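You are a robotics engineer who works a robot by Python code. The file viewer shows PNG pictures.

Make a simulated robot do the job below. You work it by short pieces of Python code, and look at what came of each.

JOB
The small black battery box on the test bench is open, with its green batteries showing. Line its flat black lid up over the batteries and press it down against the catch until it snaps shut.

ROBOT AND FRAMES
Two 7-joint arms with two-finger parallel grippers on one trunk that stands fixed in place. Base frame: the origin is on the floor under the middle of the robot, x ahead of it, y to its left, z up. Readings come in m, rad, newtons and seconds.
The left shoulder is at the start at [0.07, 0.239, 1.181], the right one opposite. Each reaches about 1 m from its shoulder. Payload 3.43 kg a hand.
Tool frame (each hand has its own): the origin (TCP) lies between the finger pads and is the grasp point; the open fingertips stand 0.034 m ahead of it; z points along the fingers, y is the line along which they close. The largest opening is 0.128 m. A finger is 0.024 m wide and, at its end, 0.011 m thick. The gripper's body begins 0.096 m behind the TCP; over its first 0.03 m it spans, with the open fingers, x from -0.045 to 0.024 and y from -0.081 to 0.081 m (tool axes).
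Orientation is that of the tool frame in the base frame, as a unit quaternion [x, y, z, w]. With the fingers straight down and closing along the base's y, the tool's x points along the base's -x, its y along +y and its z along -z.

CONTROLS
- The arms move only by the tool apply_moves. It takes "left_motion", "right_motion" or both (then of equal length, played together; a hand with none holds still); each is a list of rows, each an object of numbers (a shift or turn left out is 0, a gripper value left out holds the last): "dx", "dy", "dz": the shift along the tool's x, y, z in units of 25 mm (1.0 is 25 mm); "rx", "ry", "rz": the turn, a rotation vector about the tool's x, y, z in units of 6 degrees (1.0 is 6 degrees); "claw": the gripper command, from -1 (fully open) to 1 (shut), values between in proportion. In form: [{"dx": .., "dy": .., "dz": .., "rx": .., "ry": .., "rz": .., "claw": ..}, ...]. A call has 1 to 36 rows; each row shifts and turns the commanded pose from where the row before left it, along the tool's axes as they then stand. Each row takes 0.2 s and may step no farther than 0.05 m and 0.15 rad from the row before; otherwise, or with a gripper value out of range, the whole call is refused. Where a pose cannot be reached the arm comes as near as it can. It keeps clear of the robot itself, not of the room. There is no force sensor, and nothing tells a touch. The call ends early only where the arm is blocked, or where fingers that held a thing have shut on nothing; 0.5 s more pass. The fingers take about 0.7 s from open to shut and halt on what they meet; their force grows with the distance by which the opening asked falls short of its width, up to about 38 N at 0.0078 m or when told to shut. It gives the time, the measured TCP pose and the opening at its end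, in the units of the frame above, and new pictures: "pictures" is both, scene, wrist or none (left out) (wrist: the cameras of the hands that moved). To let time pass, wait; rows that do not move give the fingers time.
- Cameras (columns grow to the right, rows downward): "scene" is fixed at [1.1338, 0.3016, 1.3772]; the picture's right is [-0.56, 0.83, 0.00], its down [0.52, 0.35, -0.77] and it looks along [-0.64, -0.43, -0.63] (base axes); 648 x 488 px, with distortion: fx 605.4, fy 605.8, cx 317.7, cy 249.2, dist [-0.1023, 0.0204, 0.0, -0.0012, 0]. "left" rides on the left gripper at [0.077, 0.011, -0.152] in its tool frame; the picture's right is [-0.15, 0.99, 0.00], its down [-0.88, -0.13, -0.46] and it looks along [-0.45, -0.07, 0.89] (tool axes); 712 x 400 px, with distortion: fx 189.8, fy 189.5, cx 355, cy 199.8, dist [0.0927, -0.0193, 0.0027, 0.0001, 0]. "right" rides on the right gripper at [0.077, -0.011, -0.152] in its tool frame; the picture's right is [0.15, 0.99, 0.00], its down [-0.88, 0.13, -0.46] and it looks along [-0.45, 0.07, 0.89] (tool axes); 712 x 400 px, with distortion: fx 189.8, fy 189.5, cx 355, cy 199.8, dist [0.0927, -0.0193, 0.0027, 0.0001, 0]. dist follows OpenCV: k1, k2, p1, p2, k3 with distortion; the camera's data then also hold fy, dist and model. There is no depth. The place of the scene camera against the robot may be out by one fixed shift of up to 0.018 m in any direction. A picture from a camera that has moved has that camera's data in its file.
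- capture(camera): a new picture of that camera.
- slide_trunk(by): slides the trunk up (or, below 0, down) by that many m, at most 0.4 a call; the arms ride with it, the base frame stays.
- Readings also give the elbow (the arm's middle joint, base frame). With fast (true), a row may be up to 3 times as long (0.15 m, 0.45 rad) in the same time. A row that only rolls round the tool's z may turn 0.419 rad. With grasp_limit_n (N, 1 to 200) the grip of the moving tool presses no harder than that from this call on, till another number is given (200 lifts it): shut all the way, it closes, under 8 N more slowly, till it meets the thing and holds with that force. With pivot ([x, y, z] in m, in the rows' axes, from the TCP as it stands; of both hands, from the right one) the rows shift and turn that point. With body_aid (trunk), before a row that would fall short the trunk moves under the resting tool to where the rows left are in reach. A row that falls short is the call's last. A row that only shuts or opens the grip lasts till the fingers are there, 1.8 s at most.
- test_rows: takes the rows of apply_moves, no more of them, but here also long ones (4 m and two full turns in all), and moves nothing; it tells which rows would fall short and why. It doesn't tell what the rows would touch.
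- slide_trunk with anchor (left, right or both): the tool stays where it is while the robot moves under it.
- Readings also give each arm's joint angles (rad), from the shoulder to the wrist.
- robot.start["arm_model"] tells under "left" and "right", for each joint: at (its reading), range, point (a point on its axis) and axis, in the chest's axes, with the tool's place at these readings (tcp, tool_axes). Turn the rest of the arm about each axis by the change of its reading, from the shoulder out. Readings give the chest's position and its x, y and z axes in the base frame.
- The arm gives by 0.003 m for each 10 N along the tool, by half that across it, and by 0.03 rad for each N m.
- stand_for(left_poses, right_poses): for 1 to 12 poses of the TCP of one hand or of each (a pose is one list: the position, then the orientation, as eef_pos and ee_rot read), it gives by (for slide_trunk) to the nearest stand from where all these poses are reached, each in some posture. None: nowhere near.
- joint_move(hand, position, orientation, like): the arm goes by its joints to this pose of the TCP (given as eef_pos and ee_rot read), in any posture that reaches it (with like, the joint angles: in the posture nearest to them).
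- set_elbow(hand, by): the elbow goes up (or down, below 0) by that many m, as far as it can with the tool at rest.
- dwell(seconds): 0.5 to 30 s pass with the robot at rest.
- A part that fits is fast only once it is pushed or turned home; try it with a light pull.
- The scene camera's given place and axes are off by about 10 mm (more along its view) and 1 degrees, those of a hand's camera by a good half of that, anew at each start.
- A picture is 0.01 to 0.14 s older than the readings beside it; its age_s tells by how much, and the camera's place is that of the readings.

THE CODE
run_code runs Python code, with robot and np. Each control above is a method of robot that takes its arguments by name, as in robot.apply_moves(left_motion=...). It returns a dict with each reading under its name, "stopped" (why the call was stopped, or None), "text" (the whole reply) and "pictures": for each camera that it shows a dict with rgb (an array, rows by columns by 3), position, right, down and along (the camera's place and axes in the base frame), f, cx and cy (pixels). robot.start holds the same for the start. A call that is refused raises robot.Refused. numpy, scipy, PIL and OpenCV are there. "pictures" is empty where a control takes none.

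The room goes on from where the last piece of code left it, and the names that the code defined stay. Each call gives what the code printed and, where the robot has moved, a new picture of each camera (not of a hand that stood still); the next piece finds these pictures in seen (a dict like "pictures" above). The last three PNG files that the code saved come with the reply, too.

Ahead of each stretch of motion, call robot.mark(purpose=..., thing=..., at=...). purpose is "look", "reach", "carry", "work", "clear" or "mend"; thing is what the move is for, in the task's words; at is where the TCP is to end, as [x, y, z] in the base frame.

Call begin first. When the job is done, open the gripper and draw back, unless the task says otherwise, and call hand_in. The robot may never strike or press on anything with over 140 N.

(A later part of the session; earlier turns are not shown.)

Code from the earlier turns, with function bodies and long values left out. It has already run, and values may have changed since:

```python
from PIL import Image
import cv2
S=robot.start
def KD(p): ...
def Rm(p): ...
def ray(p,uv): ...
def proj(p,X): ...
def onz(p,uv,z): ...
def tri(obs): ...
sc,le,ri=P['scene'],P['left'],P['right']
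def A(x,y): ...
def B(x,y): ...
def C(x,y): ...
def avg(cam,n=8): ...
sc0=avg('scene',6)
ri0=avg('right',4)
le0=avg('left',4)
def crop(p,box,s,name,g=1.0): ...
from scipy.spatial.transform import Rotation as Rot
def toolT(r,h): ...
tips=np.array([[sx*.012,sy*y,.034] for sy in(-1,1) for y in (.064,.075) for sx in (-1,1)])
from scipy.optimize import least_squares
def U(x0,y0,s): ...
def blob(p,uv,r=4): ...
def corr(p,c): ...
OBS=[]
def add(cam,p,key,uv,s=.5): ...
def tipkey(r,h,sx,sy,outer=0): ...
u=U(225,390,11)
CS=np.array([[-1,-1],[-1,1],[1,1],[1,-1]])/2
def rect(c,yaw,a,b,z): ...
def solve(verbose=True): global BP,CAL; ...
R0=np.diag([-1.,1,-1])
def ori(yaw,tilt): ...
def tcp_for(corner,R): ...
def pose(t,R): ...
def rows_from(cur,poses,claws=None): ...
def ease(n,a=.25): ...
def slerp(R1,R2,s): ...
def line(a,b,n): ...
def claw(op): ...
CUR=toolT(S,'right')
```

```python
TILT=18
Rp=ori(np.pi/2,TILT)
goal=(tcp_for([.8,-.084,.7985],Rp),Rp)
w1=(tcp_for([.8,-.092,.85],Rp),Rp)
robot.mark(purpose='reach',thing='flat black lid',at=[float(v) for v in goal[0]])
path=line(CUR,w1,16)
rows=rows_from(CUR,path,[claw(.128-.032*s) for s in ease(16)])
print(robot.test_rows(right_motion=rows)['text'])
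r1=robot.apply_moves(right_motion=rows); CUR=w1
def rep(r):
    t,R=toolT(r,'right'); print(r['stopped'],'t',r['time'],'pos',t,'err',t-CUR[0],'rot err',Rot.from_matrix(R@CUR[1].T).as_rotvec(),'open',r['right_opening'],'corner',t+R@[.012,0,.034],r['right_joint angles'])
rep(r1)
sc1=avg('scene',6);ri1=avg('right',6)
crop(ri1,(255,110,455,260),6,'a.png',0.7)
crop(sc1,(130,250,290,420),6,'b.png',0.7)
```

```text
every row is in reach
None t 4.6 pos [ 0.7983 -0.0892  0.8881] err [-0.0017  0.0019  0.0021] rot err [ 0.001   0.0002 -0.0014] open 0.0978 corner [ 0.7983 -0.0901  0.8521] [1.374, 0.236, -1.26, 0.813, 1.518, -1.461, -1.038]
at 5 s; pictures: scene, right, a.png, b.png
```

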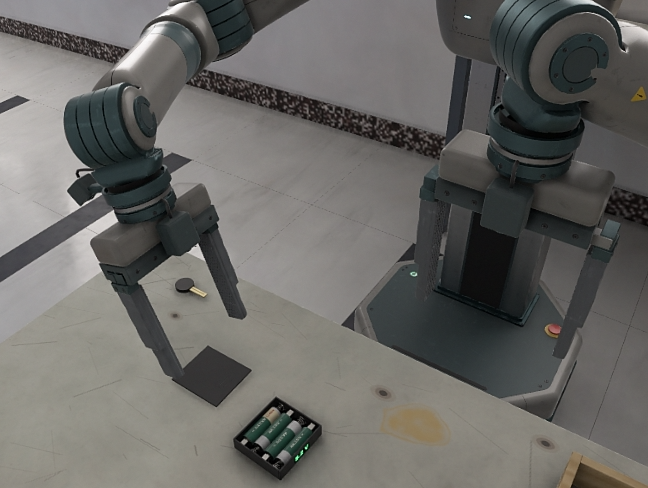

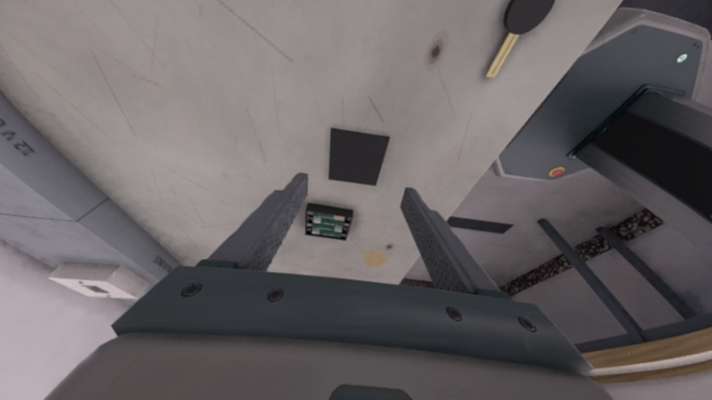

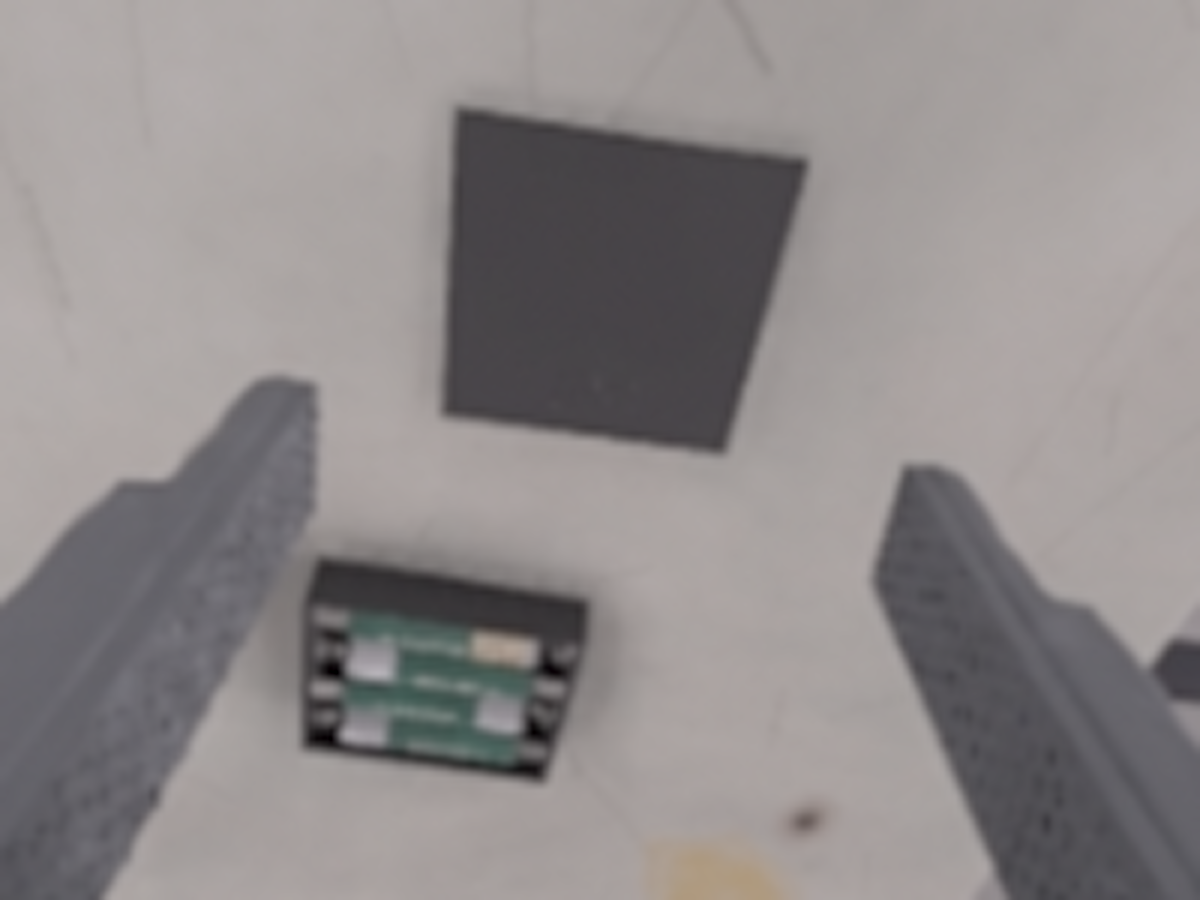

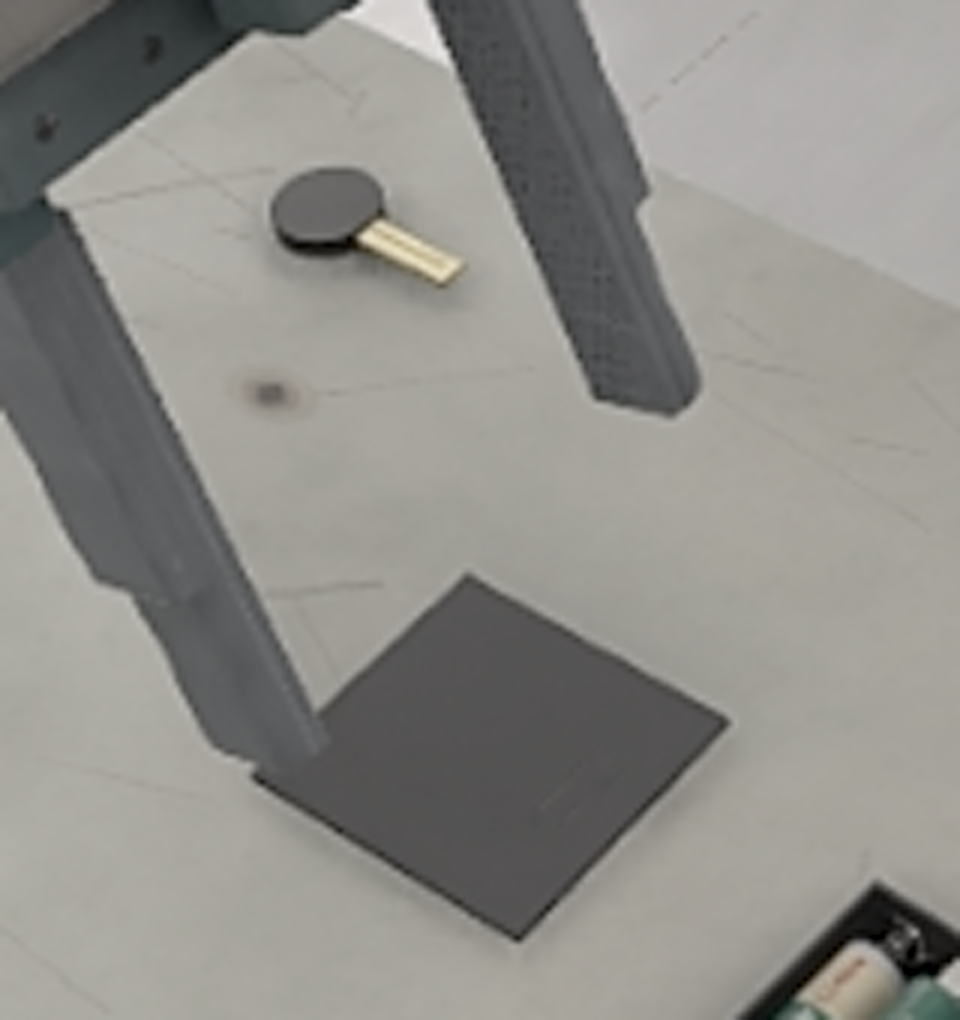

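```python
u=U(255,110,6)
for i,q in {3:(456,106),0:(809,160),1:(727,454),2:(442,415)}.items(): add('right',ri1,('lid',i),u(*q),.35)
add('right',ri1,('boxb',3),u(316,556),.6);add('right',ri1,('boxb',0),u(590,602),.6)
add('right',ri1,('box',2),u(302,749),.4);add('right',ri1,('box',1),u(546,784),.4)
add('right',ri1,('b','s1'),blob(ri1,u(806,820)),.3);add('right',ri1,('b','s3'),blob(ri1,(435,52),8),.4)
for (sx,sy),q in {(1,-1):(318,382),(-1,-1):(316,509),(1,1):(903,464),(-1,1):(871,580)}.items(): add('right',ri1,tipkey(r1,'right',sx,sy),u(*q),.6)
u=U(130,250,6)
add('scene',sc1,tipkey(r1,'right',1,1),u(594,400),.6);add('scene',sc1,tipkey(r1,'right',-1,1),u(676,418),.6)
add('scene',sc1,tipkey(r1,'right',-1,-1),u(331,742),.8)
X=solve()
print(ri1['position'],Rm(ri1)); t,R=toolT(r1,'right'); print(R.T@(ri1['position']-t), r1['right_ee_rot'])
t,R=toolT(S,'right'); print(R.T@(ri0['position']-t),R.T@(ri['position']-t))
print(r1['text'])
```

```text
scene [ 0.0056 -0.0068  0.0113  0.0101 -0.0072  0.0065] +- [0.0026 0.0019 0.0011 0.0026 0.0035 0.0013]
left [0.0028 0.0025 0.0085 0.0028 0.0039 0.0072] +- [0.0006 0.0009 0.001  0.0035 0.0021 0.0021]
right [-0.0008 -0.0043  0.0037 -0.      0.0005  0.0002] +- [0.0004 0.0007 0.0008 0.0026 0.0013 0.0017]
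zb [0.7993] +- [0.0007]
lid [ 0.8001 -0.0807  0.0018  0.0656  0.0721  0.001 ] +- [0.0003 0.0003 0.0041 0.0004 0.0004 0.0004]
box [ 0.8291  0.0427 -0.0549  0.0715  0.0651  0.0161] +- [0.0004 0.0004 0.005  0.0005 0.0005 0.0005]
tip [-0.0003  0.0006 -0.0001] +- [0.0002 0.0002 0.0005]
rms 0.5781192515336705
10 right tip (1, 1, 0, 0.128) [ 0.4103 -1.2896]
60 right tip (-1, 1, 0, 0.0978) [-1.0975  0.8519]
[ 0.8096 -0.2123  1.0078] [[-0.9895 -0.1278 -0.0671]
 [-0.1377  0.6955  0.7052]
 [-0.0435  0.7071 -0.7058]]
[ 0.0799 -0.0114 -0.152 ] [-0.698, 0.699, 0.111, 0.111]
[ 0.0769 -0.0116 -0.1518] [ 0.0769 -0.0116 -0.1518]
time: 4.6
left_eef_pos: [0.6934, 0.2048, 0.9966]
left_ee_rot: [0.001, 1.0, 0.0, -0.001]
left_opening: 0.128
left_joint angles: [1.319, 0.473, -0.963, 1.442, 1.255, -2.011, 0.829]
left_elbow: [0.4572, 0.4109, 1.101]
right_eef_pos: [0.7983, -0.0892, 0.8881]
right_ee_rot: [-0.698, 0.699, 0.111, 0.111]
right_opening: 0.0978
right_joint angles: [1.374, 0.236, -1.26, 0.813, 1.518, -1.461, -1.038]
right_elbow: [0.4853, -0.308, 1.108]
right joints allow a turn about the tool's z of: [4.014, -1.92]
trunk travel left (down, up): [-0.661, 0.279]
chest position: [0.0058, 0.0, 1.183]
chest axes: [[1.0, 0.0, -0.0052], [0.0, 1.0, -0.0003], [0.0052, 0.0003, 1.0]]
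at 5 s; pictures: none, as the robot has not moved
```

```python
c=robot.capture(camera='right'); print({k:v for k,v in c.items() if k!='pictures'})
def orth(R):
    u,_,vt=np.linalg.svd(R); return u@vt
t,R=toolT(S,'right'); MR=R.T@orth(Rm(ri0)); Mt=R.T@(ri0['position']-t); print(MR,Mt)
def tool_from(p):
    R=orth(Rm(p))@MR.T; return np.array(p['position'])-R@Mt,R
for p in (ri1,seen['right'],c['pictures']['right']):
    t,R=tool_from(p); print(p['position'],t,t-CUR[0],Rot.from_matrix(R@CUR[1].T).as_rotvec(),t+R@[.012,0,.034])
```

```text
{'stopped': None, 'text': 'taken', 'taken': ''}
[[ 0.147  -0.8813 -0.4491]
 [ 0.9891  0.1304  0.0679]
 [-0.0013 -0.4542  0.8909]] [ 0.0769 -0.0116 -0.1518]
[ 0.8096 -0.2123  1.0078] [ 0.7981 -0.0918  0.8877] [-0.0019 -0.0007  0.0016] [ 0.0037  0.0013 -0.0024] [ 0.7981 -0.0926  0.8516]
[ 0.8096 -0.2123  1.0078] [ 0.7981 -0.0918  0.8877] [-0.0019 -0.0007  0.0016] [ 0.0037  0.0013 -0.0024] [ 0.7981 -0.0926  0.8516]
[ 0.8096 -0.2123  1.0078] [ 0.7981 -0.0918  0.8877] [-0.0019 -0.0007  0.0016] [ 0.0037  0.0013 -0.0024] [ 0.7981 -0.0926  0.8516]
at 5 s; pictures: none, as the robot has not moved
```

```python
t1,R1=tool_from(ri1)
GR=[]
for i,o in enumerate(OBS):
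    c,p,k,uv,s=o
    if k[0]=='tip' and (p is ri1 or p is sc1): OBS[i]=(c,p,('tip',t1,R1)+k[3:],uv,s)
POSES=[toolT(S,'left'),toolT(S,'right'),(t1,R1)]
def gid(t): return int(np.argmin([np.linalg.norm(t-q[0]) for q in POSES]))
def solve(verbose=True):
    names=sorted({o[2][1] for o in OBS if o[2][0]=='b'})
    x0=np.r_[np.zeros(18),.799, .80,-.08,0,.066,.072,.002, .83,.043,-.05,.072,.066,.016, 0,0,0]
    n0=len(x0)
    for n in names:
        o=[o for o in OBS if o[2][0]=='b' and o[2][1]==n][0]; x0=np.r_[x0,onz(o[1],o[3],.79)[:2]]
    n1=len(x0); x0=np.r_[x0,np.zeros(7*len(POSES))]
    ci={'scene':0,'left':6,'right':12}
    cg=[None if c=='scene' else 0 if c=='left' else gid(tool_from(p)[0]) for c,p,*_ in OBS]
    def pt(x,k):
        zb=x[18]
        if k[0]=='tip':
            _,t,R,sx,sy,outer,op=k; g=gid(t); e=x[n1+7*g:n1+7*g+7]
            return t+e[:3]+Rot.from_rotvec(e[3:6]).as_matrix()@R@np.array([sx*(.012+x[31]),sy*(op/2+e[6]+x[32]+outer*.011),.034+x[33]])
        if k[0]=='b': i=n0+2*names.index(k[1]); return np.r_[x[i:i+2],zb]
        if k[0]=='lid': return rect(x[19:21],x[21],x[22],x[23],zb+x[24])[k[1]]
        if k[0]=='box': return rect(x[25:27],x[27],x[28],x[29],zb+x[30])[k[1]]
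        if k[0]=='boxb': return rect(x[25:27],x[27],x[28],x[29],zb)[k[1]]
    def res(x):
        r=[];cache={}
        for (c,p,k,uv,s),g in zip(OBS,cg):
            W=pt(x,k)
            if g is not None:
                e=x[n1+7*g:n1+7*g+7]; t=POSES[g][0]; W=t+Rot.from_rotvec(-e[3:6]).as_matrix()@(W-t-e[:3])
            if id(p) not in cache: cache[id(p)]=corr(p,x[ci[c]:ci[c]+6])
            r.append((proj(cache[id(p)],W)[0]-uv)/s)
        pr=x[:18]/np.r_[.014,.014,.018,[.017]*3,[.005]*3,[.01]*3,[.005]*3,[.01]*3]
        return np.r_[np.concatenate(r),pr,x[31:34]/.0005,x[n1:]/np.tile([.0006]*3+[.002]*3+[.0004],len(POSES))]
    s=least_squares(res,x0,x_scale=.01,loss='soft_l1',f_scale=2); x=s.x
    sd=np.sqrt(np.diag(np.linalg.inv(s.jac.T@s.jac)))
    if verbose:
        for n,sl in dict(scene=slice(0,6),left=slice(6,12),right=slice(12,18),zb=slice(18,19),lid=slice(19,25),box=slice(25,31),tip=slice(31,34)).items(): print(n,x[sl],'+-',sd[sl])
        print(x[n1:].reshape(-1,7))
        r=res(x)[:2*len(OBS)].reshape(-1,2); print('rms',np.sqrt((r**2).mean()))
        for i,(o,e) in enumerate(zip(OBS,r)):
            if np.abs(e).max()>1.8: print(i,o[0],o[2][0],o[2][1] if o[2][0]!='tip' else o[2][3:],e*o[4])
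    global CAL,BP
    CAL={c:x[i:i+6] for c,i in ci.items()}; BP={n:pt(x,('b',n)) for n in names}
    return x
X=solve()
```

```text
scene [ 0.0048 -0.008   0.0111  0.0084 -0.0068  0.0077] +- [0.0028 0.0024 0.0017 0.0034 0.0038 0.0018]
left [0.0027 0.0022 0.0086 0.0011 0.0043 0.0084] +- [0.0008 0.0011 0.0013 0.005  0.0034 0.0027]
right [-0.     -0.0058  0.0027 -0.0028 -0.0027  0.0001] +- [0.0006 0.0008 0.0009 0.0034 0.0024 0.0023]
zb [0.7992] +- [0.0009]
lid [ 0.8002 -0.0815  0.0001  0.0655  0.0722  0.001 ] +- [0.0006 0.0006 0.0044 0.0004 0.0004 0.0004]
box [ 0.8294  0.0419 -0.0563  0.0715  0.0652  0.0162] +- [0.0006 0.0007 0.0052 0.0005 0.0005 0.0005]
tip [-0.0003  0.0006  0.    ] +- [0.0002 0.0003 0.0005]
[[ 0.0001 -0.0004  0.0001 -0.0004  0.     -0.      0.0001]
 [-0.     -0.0001  0.0005  0.0004 -0.0003 -0.0005  0.0001]
 [-0.      0.0006 -0.0006  0.0001  0.     -0.      0.0002]]
rms 0.4398077077345234
at 5 s; pictures: none, as the robot has not moved
```

```python
CUR=(t1,Rp)
w2=(tcp_for([.8002,-.0835,.806],Rp),Rp)
rows=rows_from(CUR,line(CUR,w2,5),[claw(.096-.012*s) for s in ease(5)])
r2=robot.apply_moves(right_motion=rows); CUR=w2; rep(r2)
sc2=avg('scene',6);ri2=avg('right',6)
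def rep2(p):
    t,R=tool_from(p); print('cam-based',t,'err',t-CUR[0],Rot.from_matrix(R@CUR[1].T).as_rotvec(),'corner',t+R@[.012,0,.034]); return t,R
t2,R2=rep2(ri2)
crop(ri2,(280,130,430,260),8,'a.png',0.7)
crop(sc2,(150,310,280,420),9,'b.png',0.7)
```

```text
None t 6.4 pos [ 0.8001 -0.0797  0.8421] err [-0.0001  0.0029  0.0001] rot err [ 0.0052  0.0016 -0.0012] open 0.0829 corner [ 0.8    -0.0804  0.8061] [1.337, 0.197, -1.311, 0.737, 1.539, -1.386, -1.087]
cam-based [ 0.8004 -0.0816  0.8422] err [0.0002 0.001  0.0002] [ 0.0057 -0.0003 -0.0014] corner [ 0.8004 -0.0823  0.8062]
at 6 s; pictures: scene, right, a.png, b.png
```

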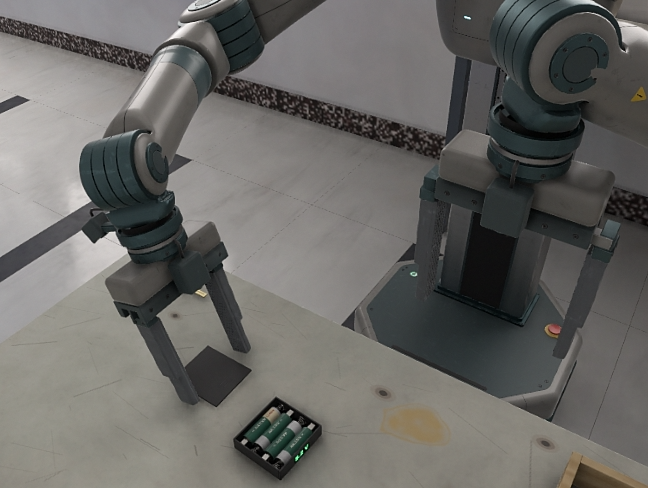

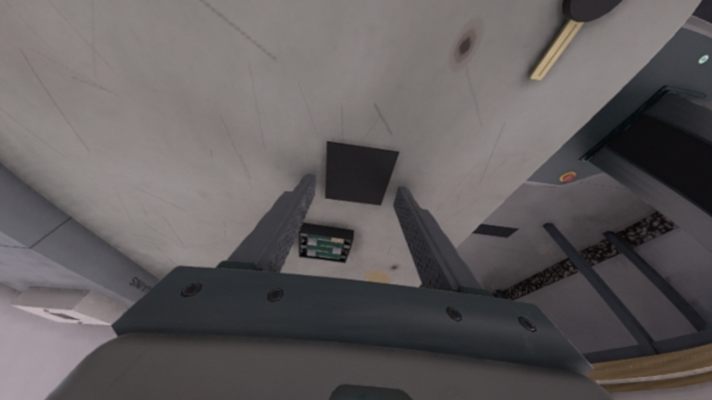

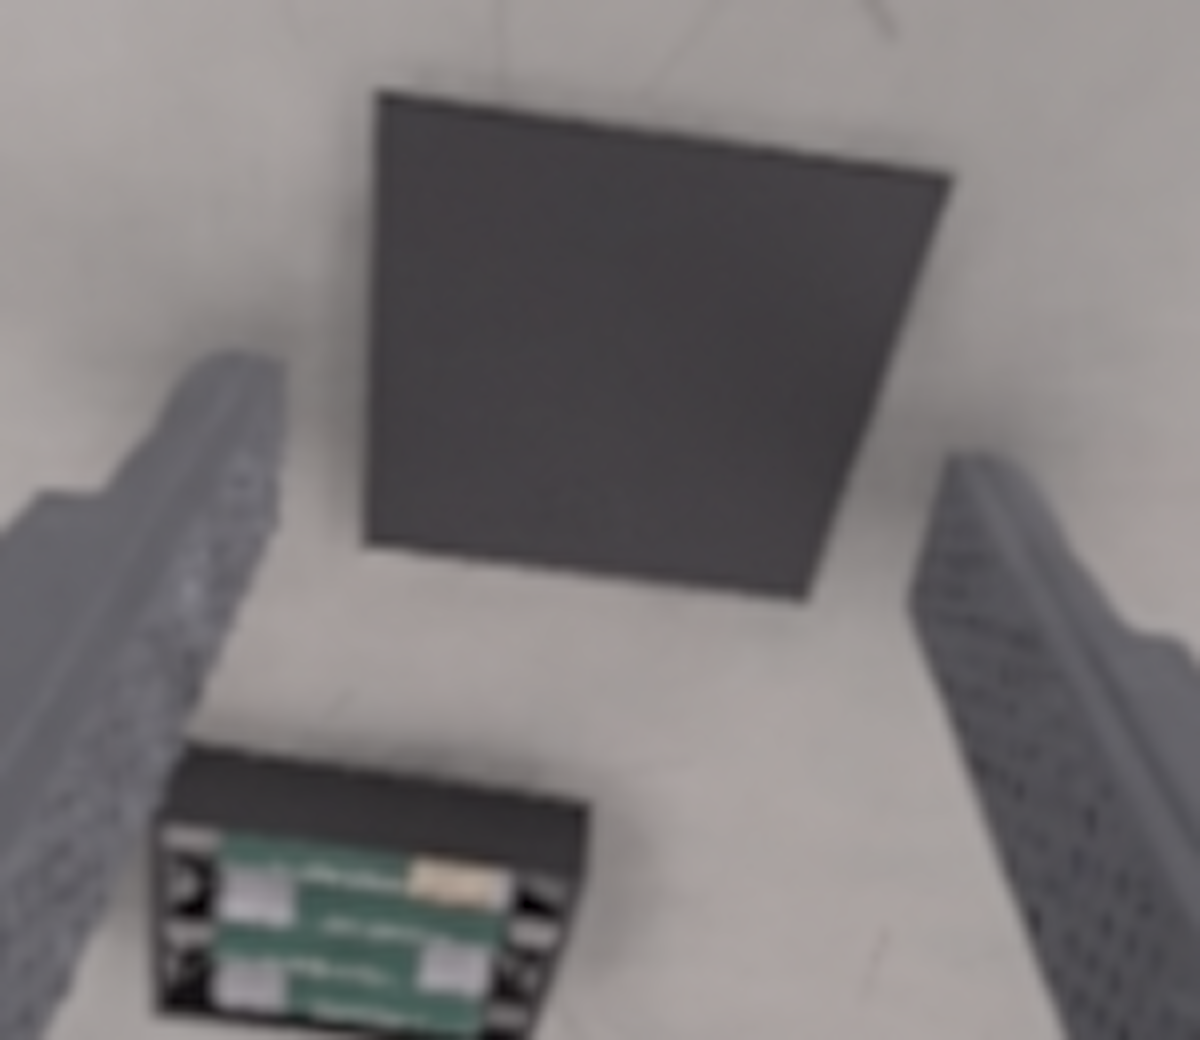

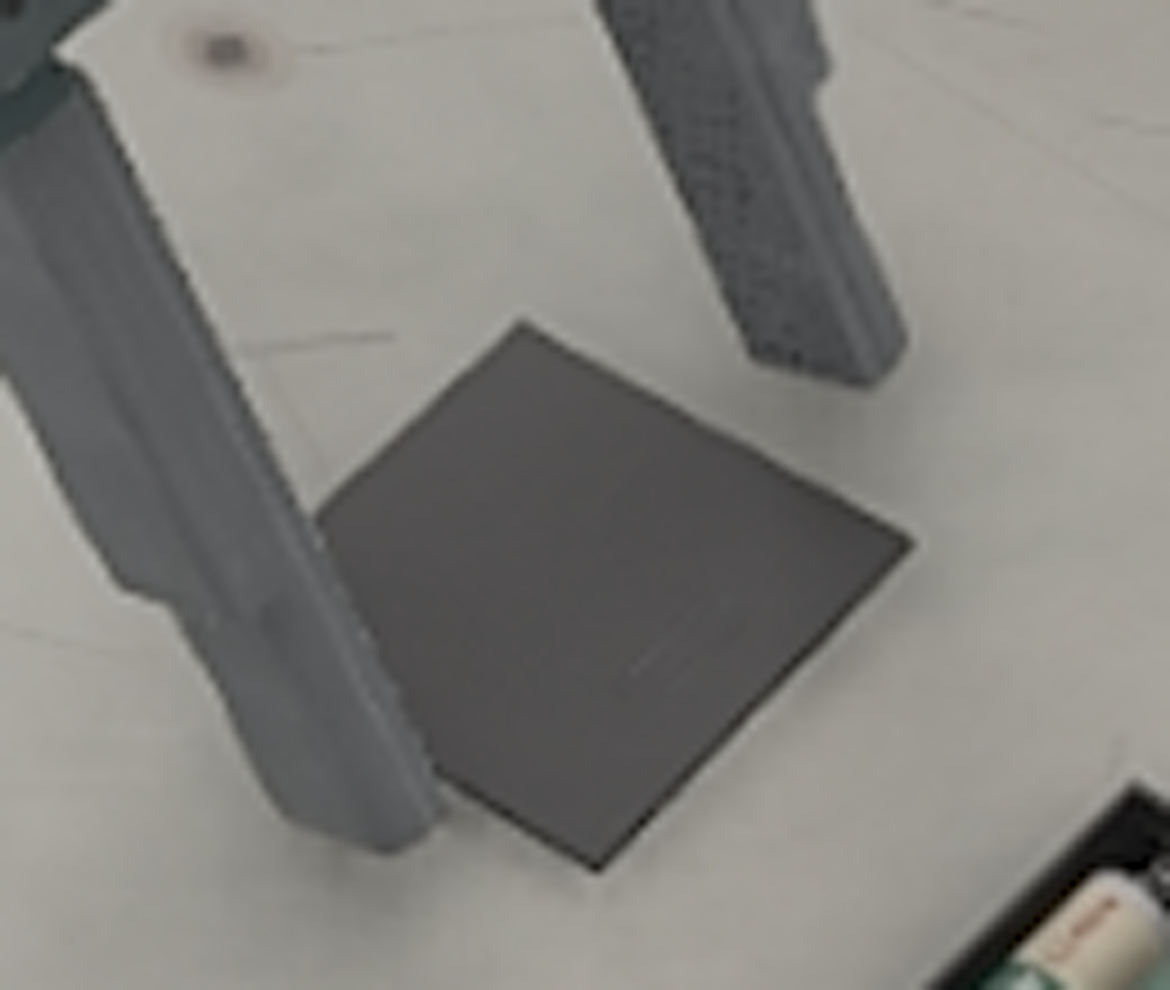

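```python
import inspect
POSES.append((t2,R2))
for i,o in enumerate(OBS):
    c,p,k,uv,s=o
    if k[0]=='lid' and ((p is ri1 and k[1] in(0,3)) or (p is ri0 and k[1]==0) or (p is le0 and k[1]==1)): OBS[i]=(c,p,('lidb',k[1]),uv,s)
u=U(280,130,8)
add('right',ri2,('lidb',3),u(375,89),.35);add('right',ri2,('lidb',0),u(958,174),.35)
add('right',ri2,('lid',1),u(808,603),.35);add('right',ri2,('lid',2),u(362,546),.35)
add('right',ri2,('boxb',0),u(595,803),.6);add('right',ri2,('box',2),u(153,1015),.4)
add('right',ri2,('b','s1'),blob(ri2,(394,267)),.3);add('right',ri2,('b','s3'),blob(ri2,(465,45),9),.4)
for (sx,sy),q in {(1,-1):(287,358),(-1,-1):(279,528),(1,1):(948,451),(-1,1):(906,606)}.items(): add('right',ri2,('tip',t2,R2,sx,sy,0,.0829),u(*q),.6)
u=U(150,310,9)
add('scene',sc2,('tip',t2,R2,1,1,0,.0829),u(750,362),.6);add('scene',sc2,('tip',t2,R2,-1,1,0,.0829),u(872,391),.6);add('scene',sc2,('tip',t2,R2,-1,-1,0,.0829),u(452,808),.8)
u=U(165,338,12); add('scene',sc0,('lidb',2),u(618,833),.4)
def solve(verbose=True):
    names=sorted({o[2][1] for o in OBS if o[2][0]=='b'})
    x0=np.r_[np.zeros(18),.799, .80,-.08,0,.066,.072,.002, .83,.043,-.05,.072,.066,.016, 0,0,0, 0]
    n0=len(x0)
    for n in names:
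        o=[o for o in OBS if o[2][0]=='b' and o[2][1]==n][0]; x0=np.r_[x0,onz(o[1],o[3],.79)[:2]]
    n1=len(x0); x0=np.r_[x0,np.zeros(7*len(POSES))]
    ci={'scene':0,'left':6,'right':12}
    cg=[None if c=='scene' else 0 if c=='left' else gid(tool_from(p)[0]) for c,p,*_ in OBS]
    def pt(x,k):
        zb=x[18]
        if k[0]=='tip':
            _,t,R,sx,sy,outer,op=k; g=gid(t); e=x[n1+7*g:n1+7*g+7]
            return t+e[:3]+Rot.from_rotvec(e[3:6]).as_matrix()@R@np.array([sx*(.012+x[31]),sy*(op/2+e[6]+x[32]+outer*.011),.034+x[33]])
        if k[0]=='b': i=n0+2*names.index(k[1]); return np.r_[x[i:i+2],zb]
        if k[0]=='lid': return rect(x[19:21],x[21],x[22],x[23],zb+x[24])[k[1]]
        if k[0]=='lidb': return rect(x[19:21],x[21],x[22],x[23],zb+x[34])[k[1]]
        if k[0]=='box': return rect(x[25:27],x[27],x[28],x[29],zb+x[30])[k[1]]
        if k[0]=='boxb': return rect(x[25:27],x[27],x[28],x[29],zb)[k[1]]
    def res(x):
        r=[];cache={}
        for (c,p,k,uv,s),g in zip(OBS,cg):
            W=pt(x,k)
            if g is not None:
                e=x[n1+7*g:n1+7*g+7]; t=POSES[g][0]; W=t+Rot.from_rotvec(-e[3:6]).as_matrix()@(W-t-e[:3])
            if id(p) not in cache: cache[id(p)]=corr(p,x[ci[c]:ci[c]+6])
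            r.append((proj(cache[id(p)],W)[0]-uv)/s)
        pr=x[:18]/np.r_[.014,.014,.018,[.017]*3,[.005]*3,[.01]*3,[.005]*3,[.01]*3]
        return np.r_[np.concatenate(r),pr,x[31:34]/.0005,x[34]/.002,x[n1:]/np.tile([.0006]*3+[.002]*3+[.0004],len(POSES))]
    s=least_squares(res,x0,x_scale=.01,loss='soft_l1',f_scale=2); x=s.x
    sd=np.sqrt(np.diag(np.linalg.inv(s.jac.T@s.jac)))
    if verbose:
        for n,sl in dict(scene=slice(0,6),left=slice(6,12),right=slice(12,18),zb=slice(18,19),lid=slice(19,25),box=slice(25,31),tip=slice(31,34),gap=slice(34,35)).items(): print(n,x[sl],'+-',sd[sl])
        print(x[n1:].reshape(-1,7))
        r=res(x)[:2*len(OBS)].reshape(-1,2); print('rms',np.sqrt((r**2).mean()))
        for i,(o,e) in enumerate(zip(OBS,r)):
            if np.abs(e).max()>1.8: print(i,o[0],o[2][0],o[2][1] if o[2][0]!='tip' else o[2][3:],e*o[4])
    global CAL,BP
    CAL={c:x[i:i+6] for c,i in ci.items()}; BP={n:pt(x,('b',n)) for n in names}
    return x
X=solve()
print(ri2['f32'][140:153,360].mean(1))
print(sc0['f32'][380:398,194].mean(1)); print(sc0['f32'][380:398,235].mean(1)); print(sc0['f32'][350:366,230].mean(1))
```

```text
scene [ 0.005  -0.0087  0.0116  0.0079 -0.0071  0.0079] +- [0.0025 0.0023 0.0016 0.0032 0.0035 0.0017]
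left [0.0027 0.0019 0.0088 0.     0.0041 0.0082] +- [0.0008 0.001  0.0012 0.0047 0.0033 0.0026]
right [-0.0001 -0.0063  0.0028 -0.0047 -0.0026  0.0003] +- [0.0005 0.0007 0.0008 0.0028 0.0022 0.0021]
zb [0.7997] +- [0.0008]
lid [ 0.8003 -0.0812  0.0006  0.0658  0.0717  0.0012] +- [0.0004 0.0005 0.0034 0.0003 0.0005 0.0004]
box [ 0.8294  0.0419 -0.0568  0.0715  0.0651  0.0163] +- [0.0005 0.0006 0.0049 0.0004 0.0005 0.0005]
tip [-0.0003  0.0006 -0.    ] +- [0.0002 0.0003 0.0005]
gap [-0.0002] +- [0.0006]
[[ 0.     -0.0006  0.0002 -0.0004 -0.      0.     -0.    ]
 [-0.0001 -0.      0.0006  0.0006 -0.0002 -0.0002  0.0001]
 [ 0.      0.0007 -0.0002 -0.0001 -0.0001  0.0001  0.0002]
 [ 0.0001 -0.0001 -0.0006  0.0003  0.     -0.0004  0.0001]]
rms 0.4347263081030521
[118.5    112.5    109.6667 108.8333 104.3889  85.8333  54.3889  36.1111
  35.9444  36.9444  36.8889  36.5     36.7778]
[ 56.6111  55.9444  55.9444  56.0556  56.2222  55.8889  56.3889  56.1667
  56.3889  55.3333  55.5556  56.0556  43.9444  44.1111 118.1111 119.2778
 115.8889 118.4445]
[ 54.0556  54.2778  52.8889  53.5556  54.1111  51.1667  36.4444  64.4444
 115.2222 125.8333 117.2778 118.7222 120.9444 123.5555 125.4445 126.5555
 128.1111 134.1111]
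[130.5556 130.1667 130.1111 129.2778 127.6111 127.9445 131.7222 123.6111
  69.2222  50.6667  55.1111  55.1667  55.2778  55.5     55.4444  54.5556]
at 6 s; pictures: none, as the robot has not moved
```

```python
CUR=(t2,Rp)
w3=(t2+[0,-.0005,-.0070],Rp)
rows=rows_from(CUR,line(CUR,w3,3),[claw(.081),claw(.078),claw(.075)])
r3=robot.apply_moves(right_motion=rows); CUR=w3; rep(r3)
sc3=avg('scene',6);ri3=avg('right',6)
t3,R3=rep2(ri3)
crop(ri3,(280,130,430,230),8,'a.png',0.7)
crop(sc3,(150,310,280,420),9,'b.png',0.7)
```

```text
None t 7.6 pos [ 0.8005 -0.0795  0.8369] err [0.0001 0.0026 0.0017] rot err [ 0.0024  0.0044 -0.0007] open 0.0749 corner [ 0.8003 -0.0803  0.8009] [1.332, 0.19, -1.309, 0.717, 1.536, -1.381, -1.1]
cam-based [ 0.8017 -0.081   0.8363] err [0.0013 0.001  0.0011] [ 0.0051  0.0027 -0.0006] corner [ 0.8016 -0.0818  0.8002]
at 8 s; pictures: scene, right, a.png, b.png
```

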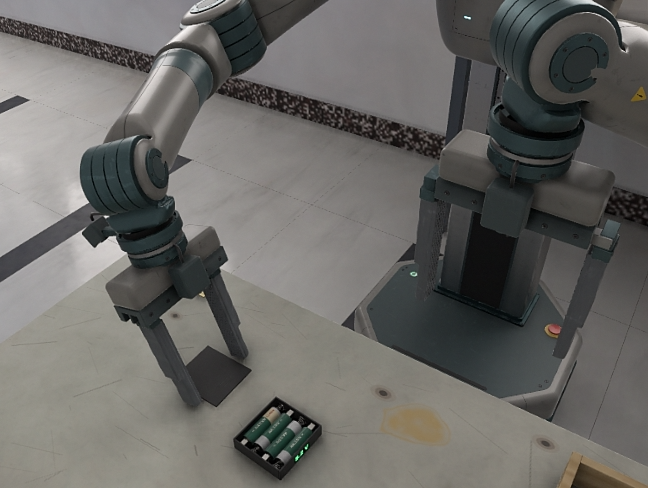

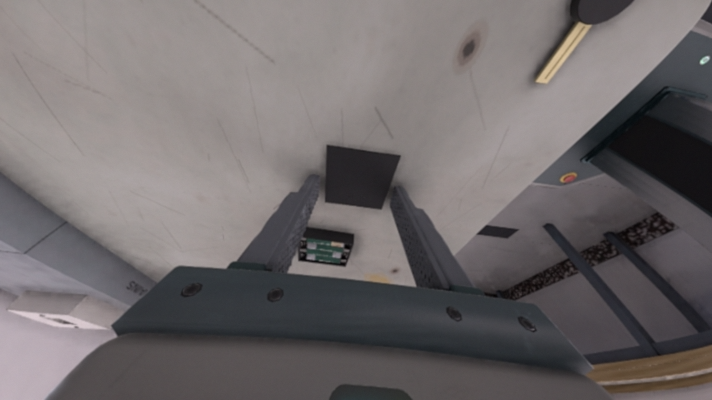

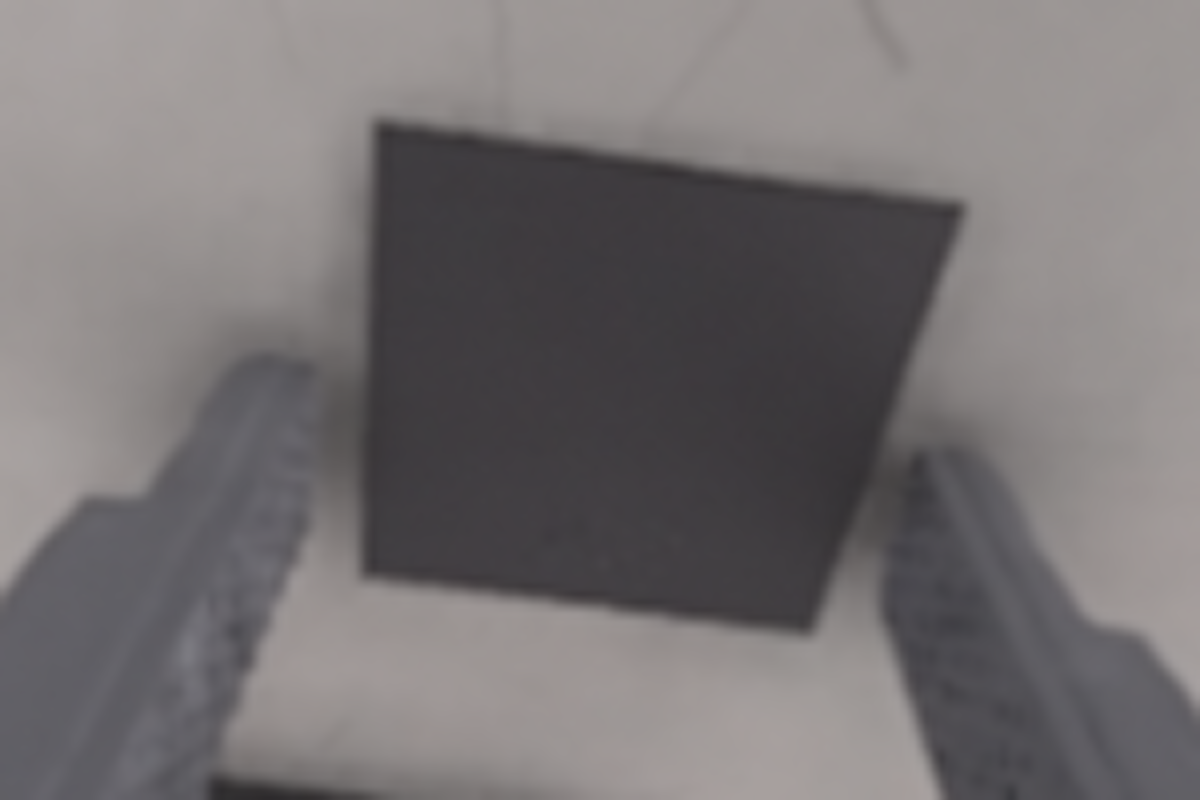

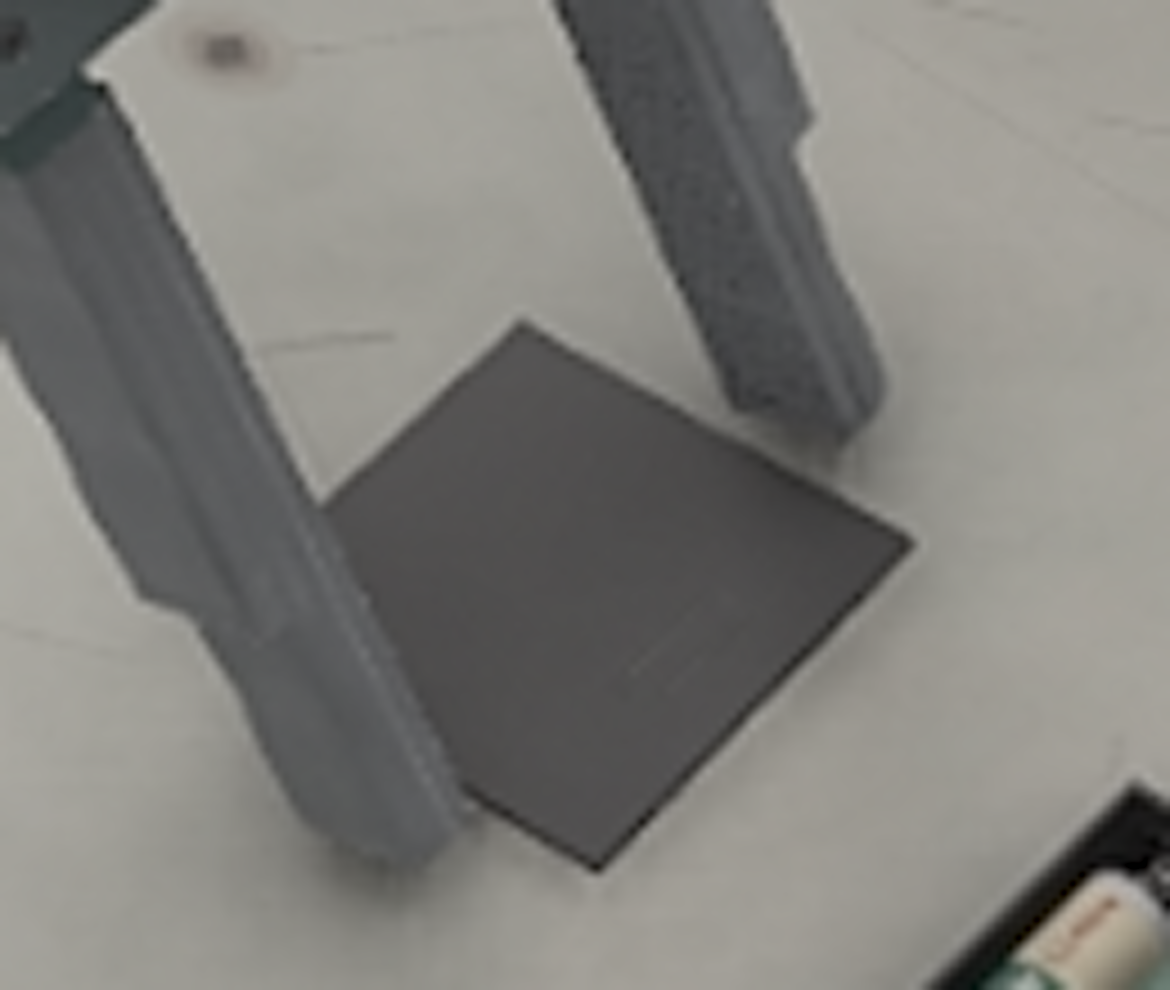

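```python
from scipy.ndimage import map_coordinates, gaussian_filter
def gray(p): return p['f32'].mean(2)
def bp(p,s1=.8,s2=4):
    g=np.log(gray(p)+20); return gaussian_filter(g,s1)-gaussian_filter(g,s2)
def rays(p,uv):
    K,D=KD(p)
    x=cv2.undistortPointsIter(np.array(uv,float)[:,None],K,D,None,None,(3,60,1e-10))[:,0]
    return np.c_[x,np.ones(len(x))]@Rm(p).T
def relpose(pa,pb,mask,z=.8):
    a=corr(pa,CAL['right']); ga,gb=bp(pa),bp(pb)
    v,u_=np.nonzero(mask); d=rays(a,np.c_[u_,v]); W=a['position']+d*((z-a['position'][2])/d[:,2])[:,None]
    ta,Ra=tool_from(pa); tb,Rb_=tool_from(pb); c=ta+Ra@[.012,0,.034]
    x0=np.r_[tb+Rb_@[.012,0,.034]-c,Rot.from_matrix(Rb_@Ra.T).as_rotvec()]
    def res(x):
        q=proj(a,c+(W-c-x[:3])@Rot.from_rotvec(x[3:]).as_matrix())
        return map_coordinates(gb,[q[:,1],q[:,0]],order=1,mode='nearest')-ga[v,u_]
    s=least_squares(res,x0,diff_step=None,x_scale=.001,loss='soft_l1',f_scale=.02); return x0,s.x
m=np.zeros((400,712),bool); m[10:165,120:500]=1; m[165:212,328:384]=1
print(relpose(ri2,ri3,m))
def track(pa,pb,box):
    ga,gb=bp(pa),bp(pb); v,u_=np.mgrid[box[1]:box[3],box[0]:box[2]]
    cc=cv2.matchTemplate(gb[box[1]-25:box[3]+25,box[0]-25:box[2]+25].astype('f4'),ga[v,u_].astype('f4'),cv2.TM_CCOEFF_NORMED); i=np.unravel_index(cc.argmax(),cc.shape)
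    s=least_squares(lambda x:(map_coordinates(gb,[v+x[1],u_+x[0]],order=3)-ga[v,u_]).ravel().astype(float),[i[1]-25+.01,i[0]-25+.01],diff_step=None,jac='3-point'); return s.x
s_=corr(sc2,CAL['scene'])
Wb=t2+R2@[-.02,0,-.11]
print(track(sc2,sc3,(140,255,205,295)),'7mm down would give',proj(s_,Wb+[0,-.0005,-.007])-proj(s_,Wb),proj(s_,t3+R3@[-.02,0,-.11])-proj(s_,Wb))
```

```text
(array([ 0.0012,  0.0005, -0.0059, -0.0007,  0.003 ,  0.0008]), array([ 0.0006, -0.0003, -0.0058, -0.0015,  0.0002,  0.0002]))
[-0.2489  4.5052] 7mm down would give [[0.6442 4.7247]] [[0.135  5.2247]]
at 8 s; pictures: none, as the robot has not moved
```

```python
r4=robot.apply_moves(right_motion=[{'claw':1}],grasp_limit_n=16); rep(r4)
sc4=avg('scene',6);ri4=avg('right',6)
t4,R4=rep2(ri4)
crop(ri4,(280,130,430,230),8,'a.png',0.7)
crop(sc4,(150,310,280,420),9,'b.png',0.7)
```

```text
None t 8.6 pos [ 0.8001 -0.0795  0.8368] err [-0.0003  0.0026  0.0016] rot err [ 0.0024  0.0044 -0.0007] open 0.0652 corner [ 0.7999 -0.0803  0.8008] [1.33, 0.192, -1.309, 0.723, 1.534, -1.381, -1.096]
cam-based [ 0.8013 -0.0811  0.8362] err [0.0009 0.0009 0.001 ] [ 0.0043  0.0025 -0.0008] corner [ 0.8012 -0.0819  0.8001]
at 9 s; pictures: scene, right, a.png, b.png
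```

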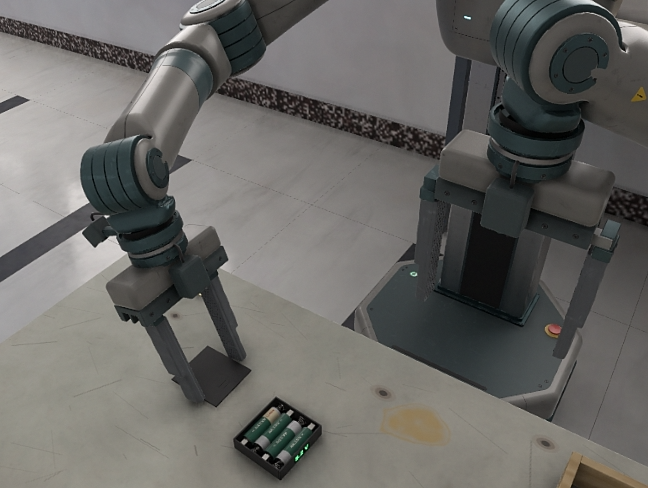

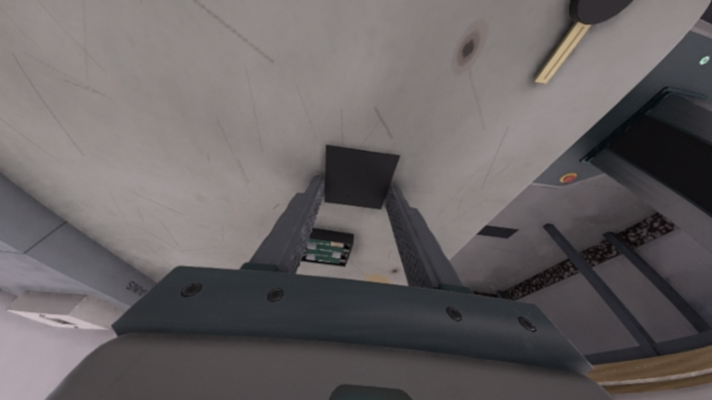

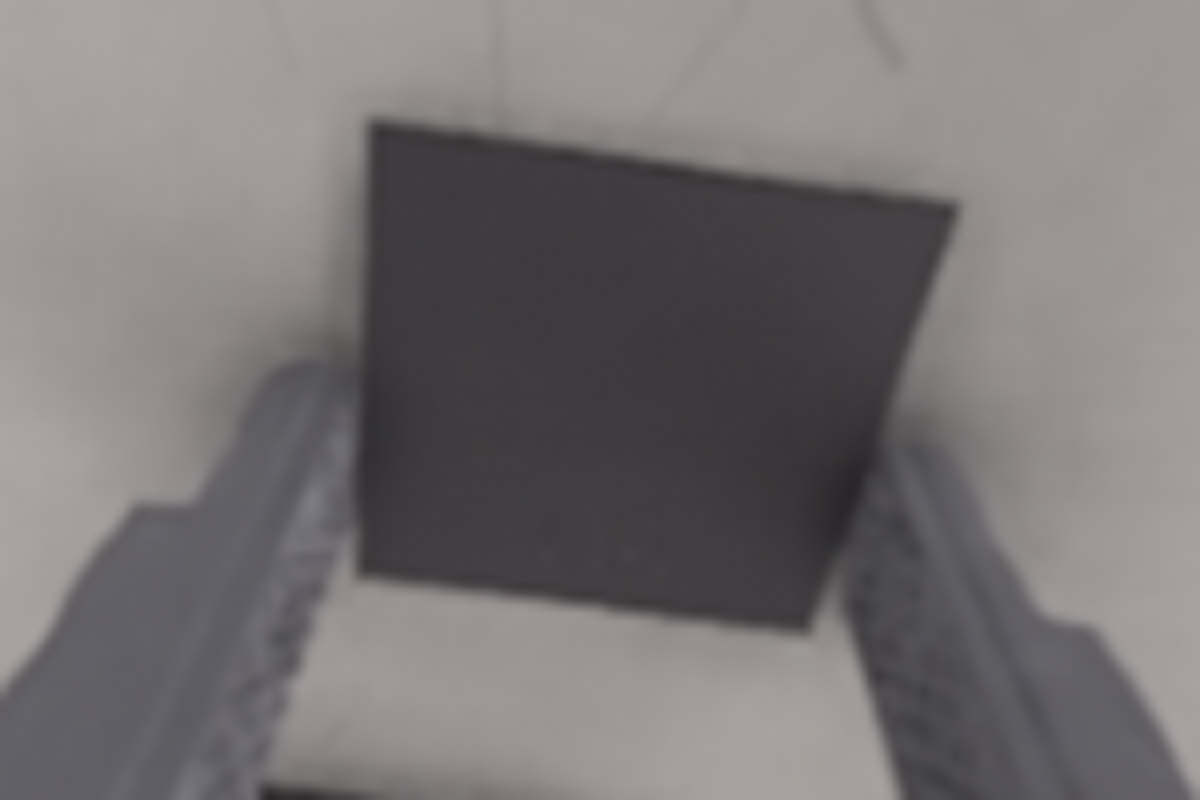

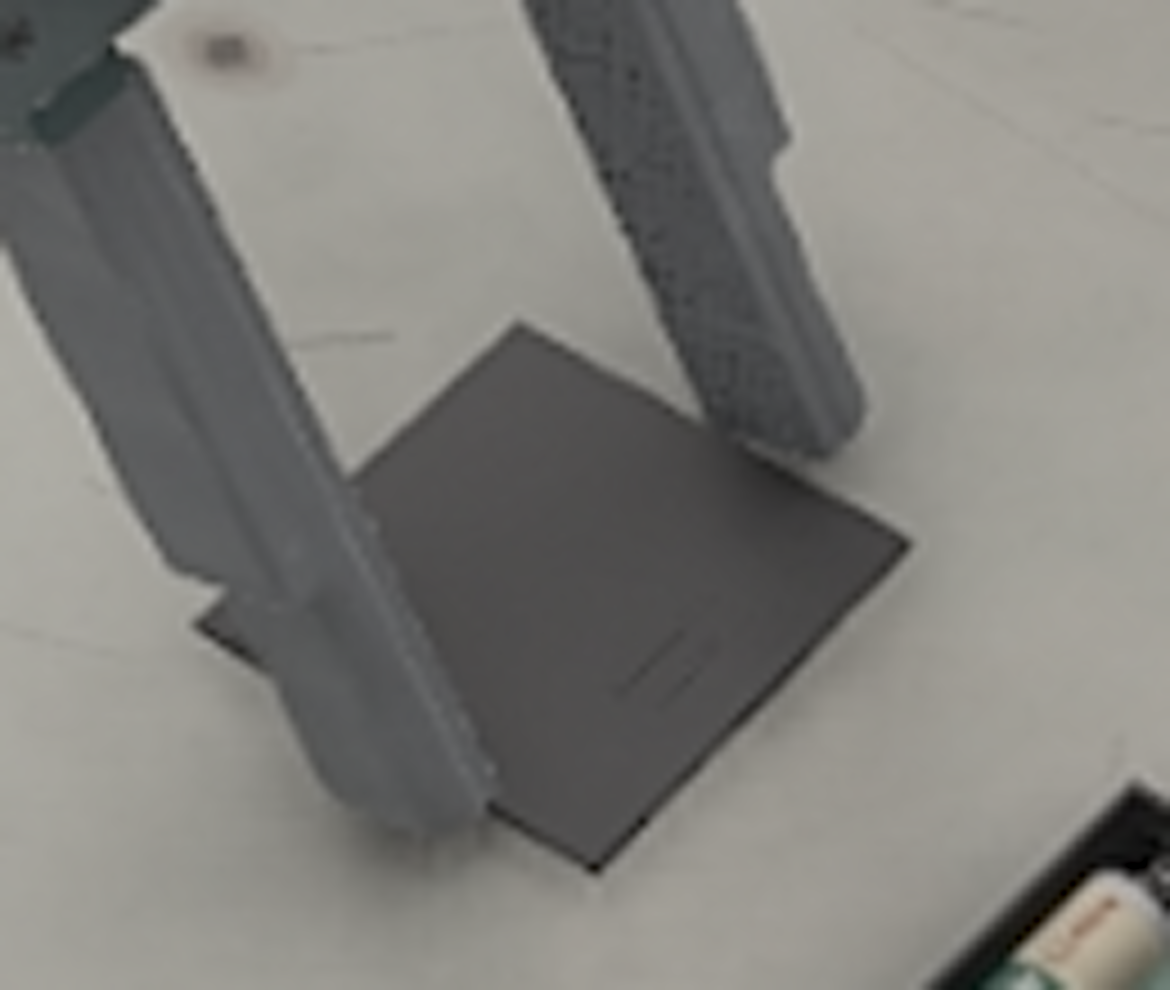

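```python
def crop2(p,box,s,name,lo=0,hi=90):
    a=p['f32'][box[1]:box[3],box[0]:box[2]]
    a=cv2.resize(a,None,fx=s,fy=s,interpolation=cv2.INTER_CUBIC)
    Image.fromarray((255*np.clip((a-lo)/(hi-lo),0,1)).astype(np.uint8)).save(name)
allsc=dict(sc0); allsc['f32']=np.mean([p['f32'] for p in (sc0,sc1,sc2,sc3,sc4)],0)
crop2(allsc,(225,390,330,485),11,'a.png',0,80)
crop2(ri1,(295,195,365,250),16,'b.png',0,80)
crop2(sc0,(165,338,260,416),12,'c.png',40,75)
```

```text
at 9 s; pictures: a.png, b.png, c.png
```

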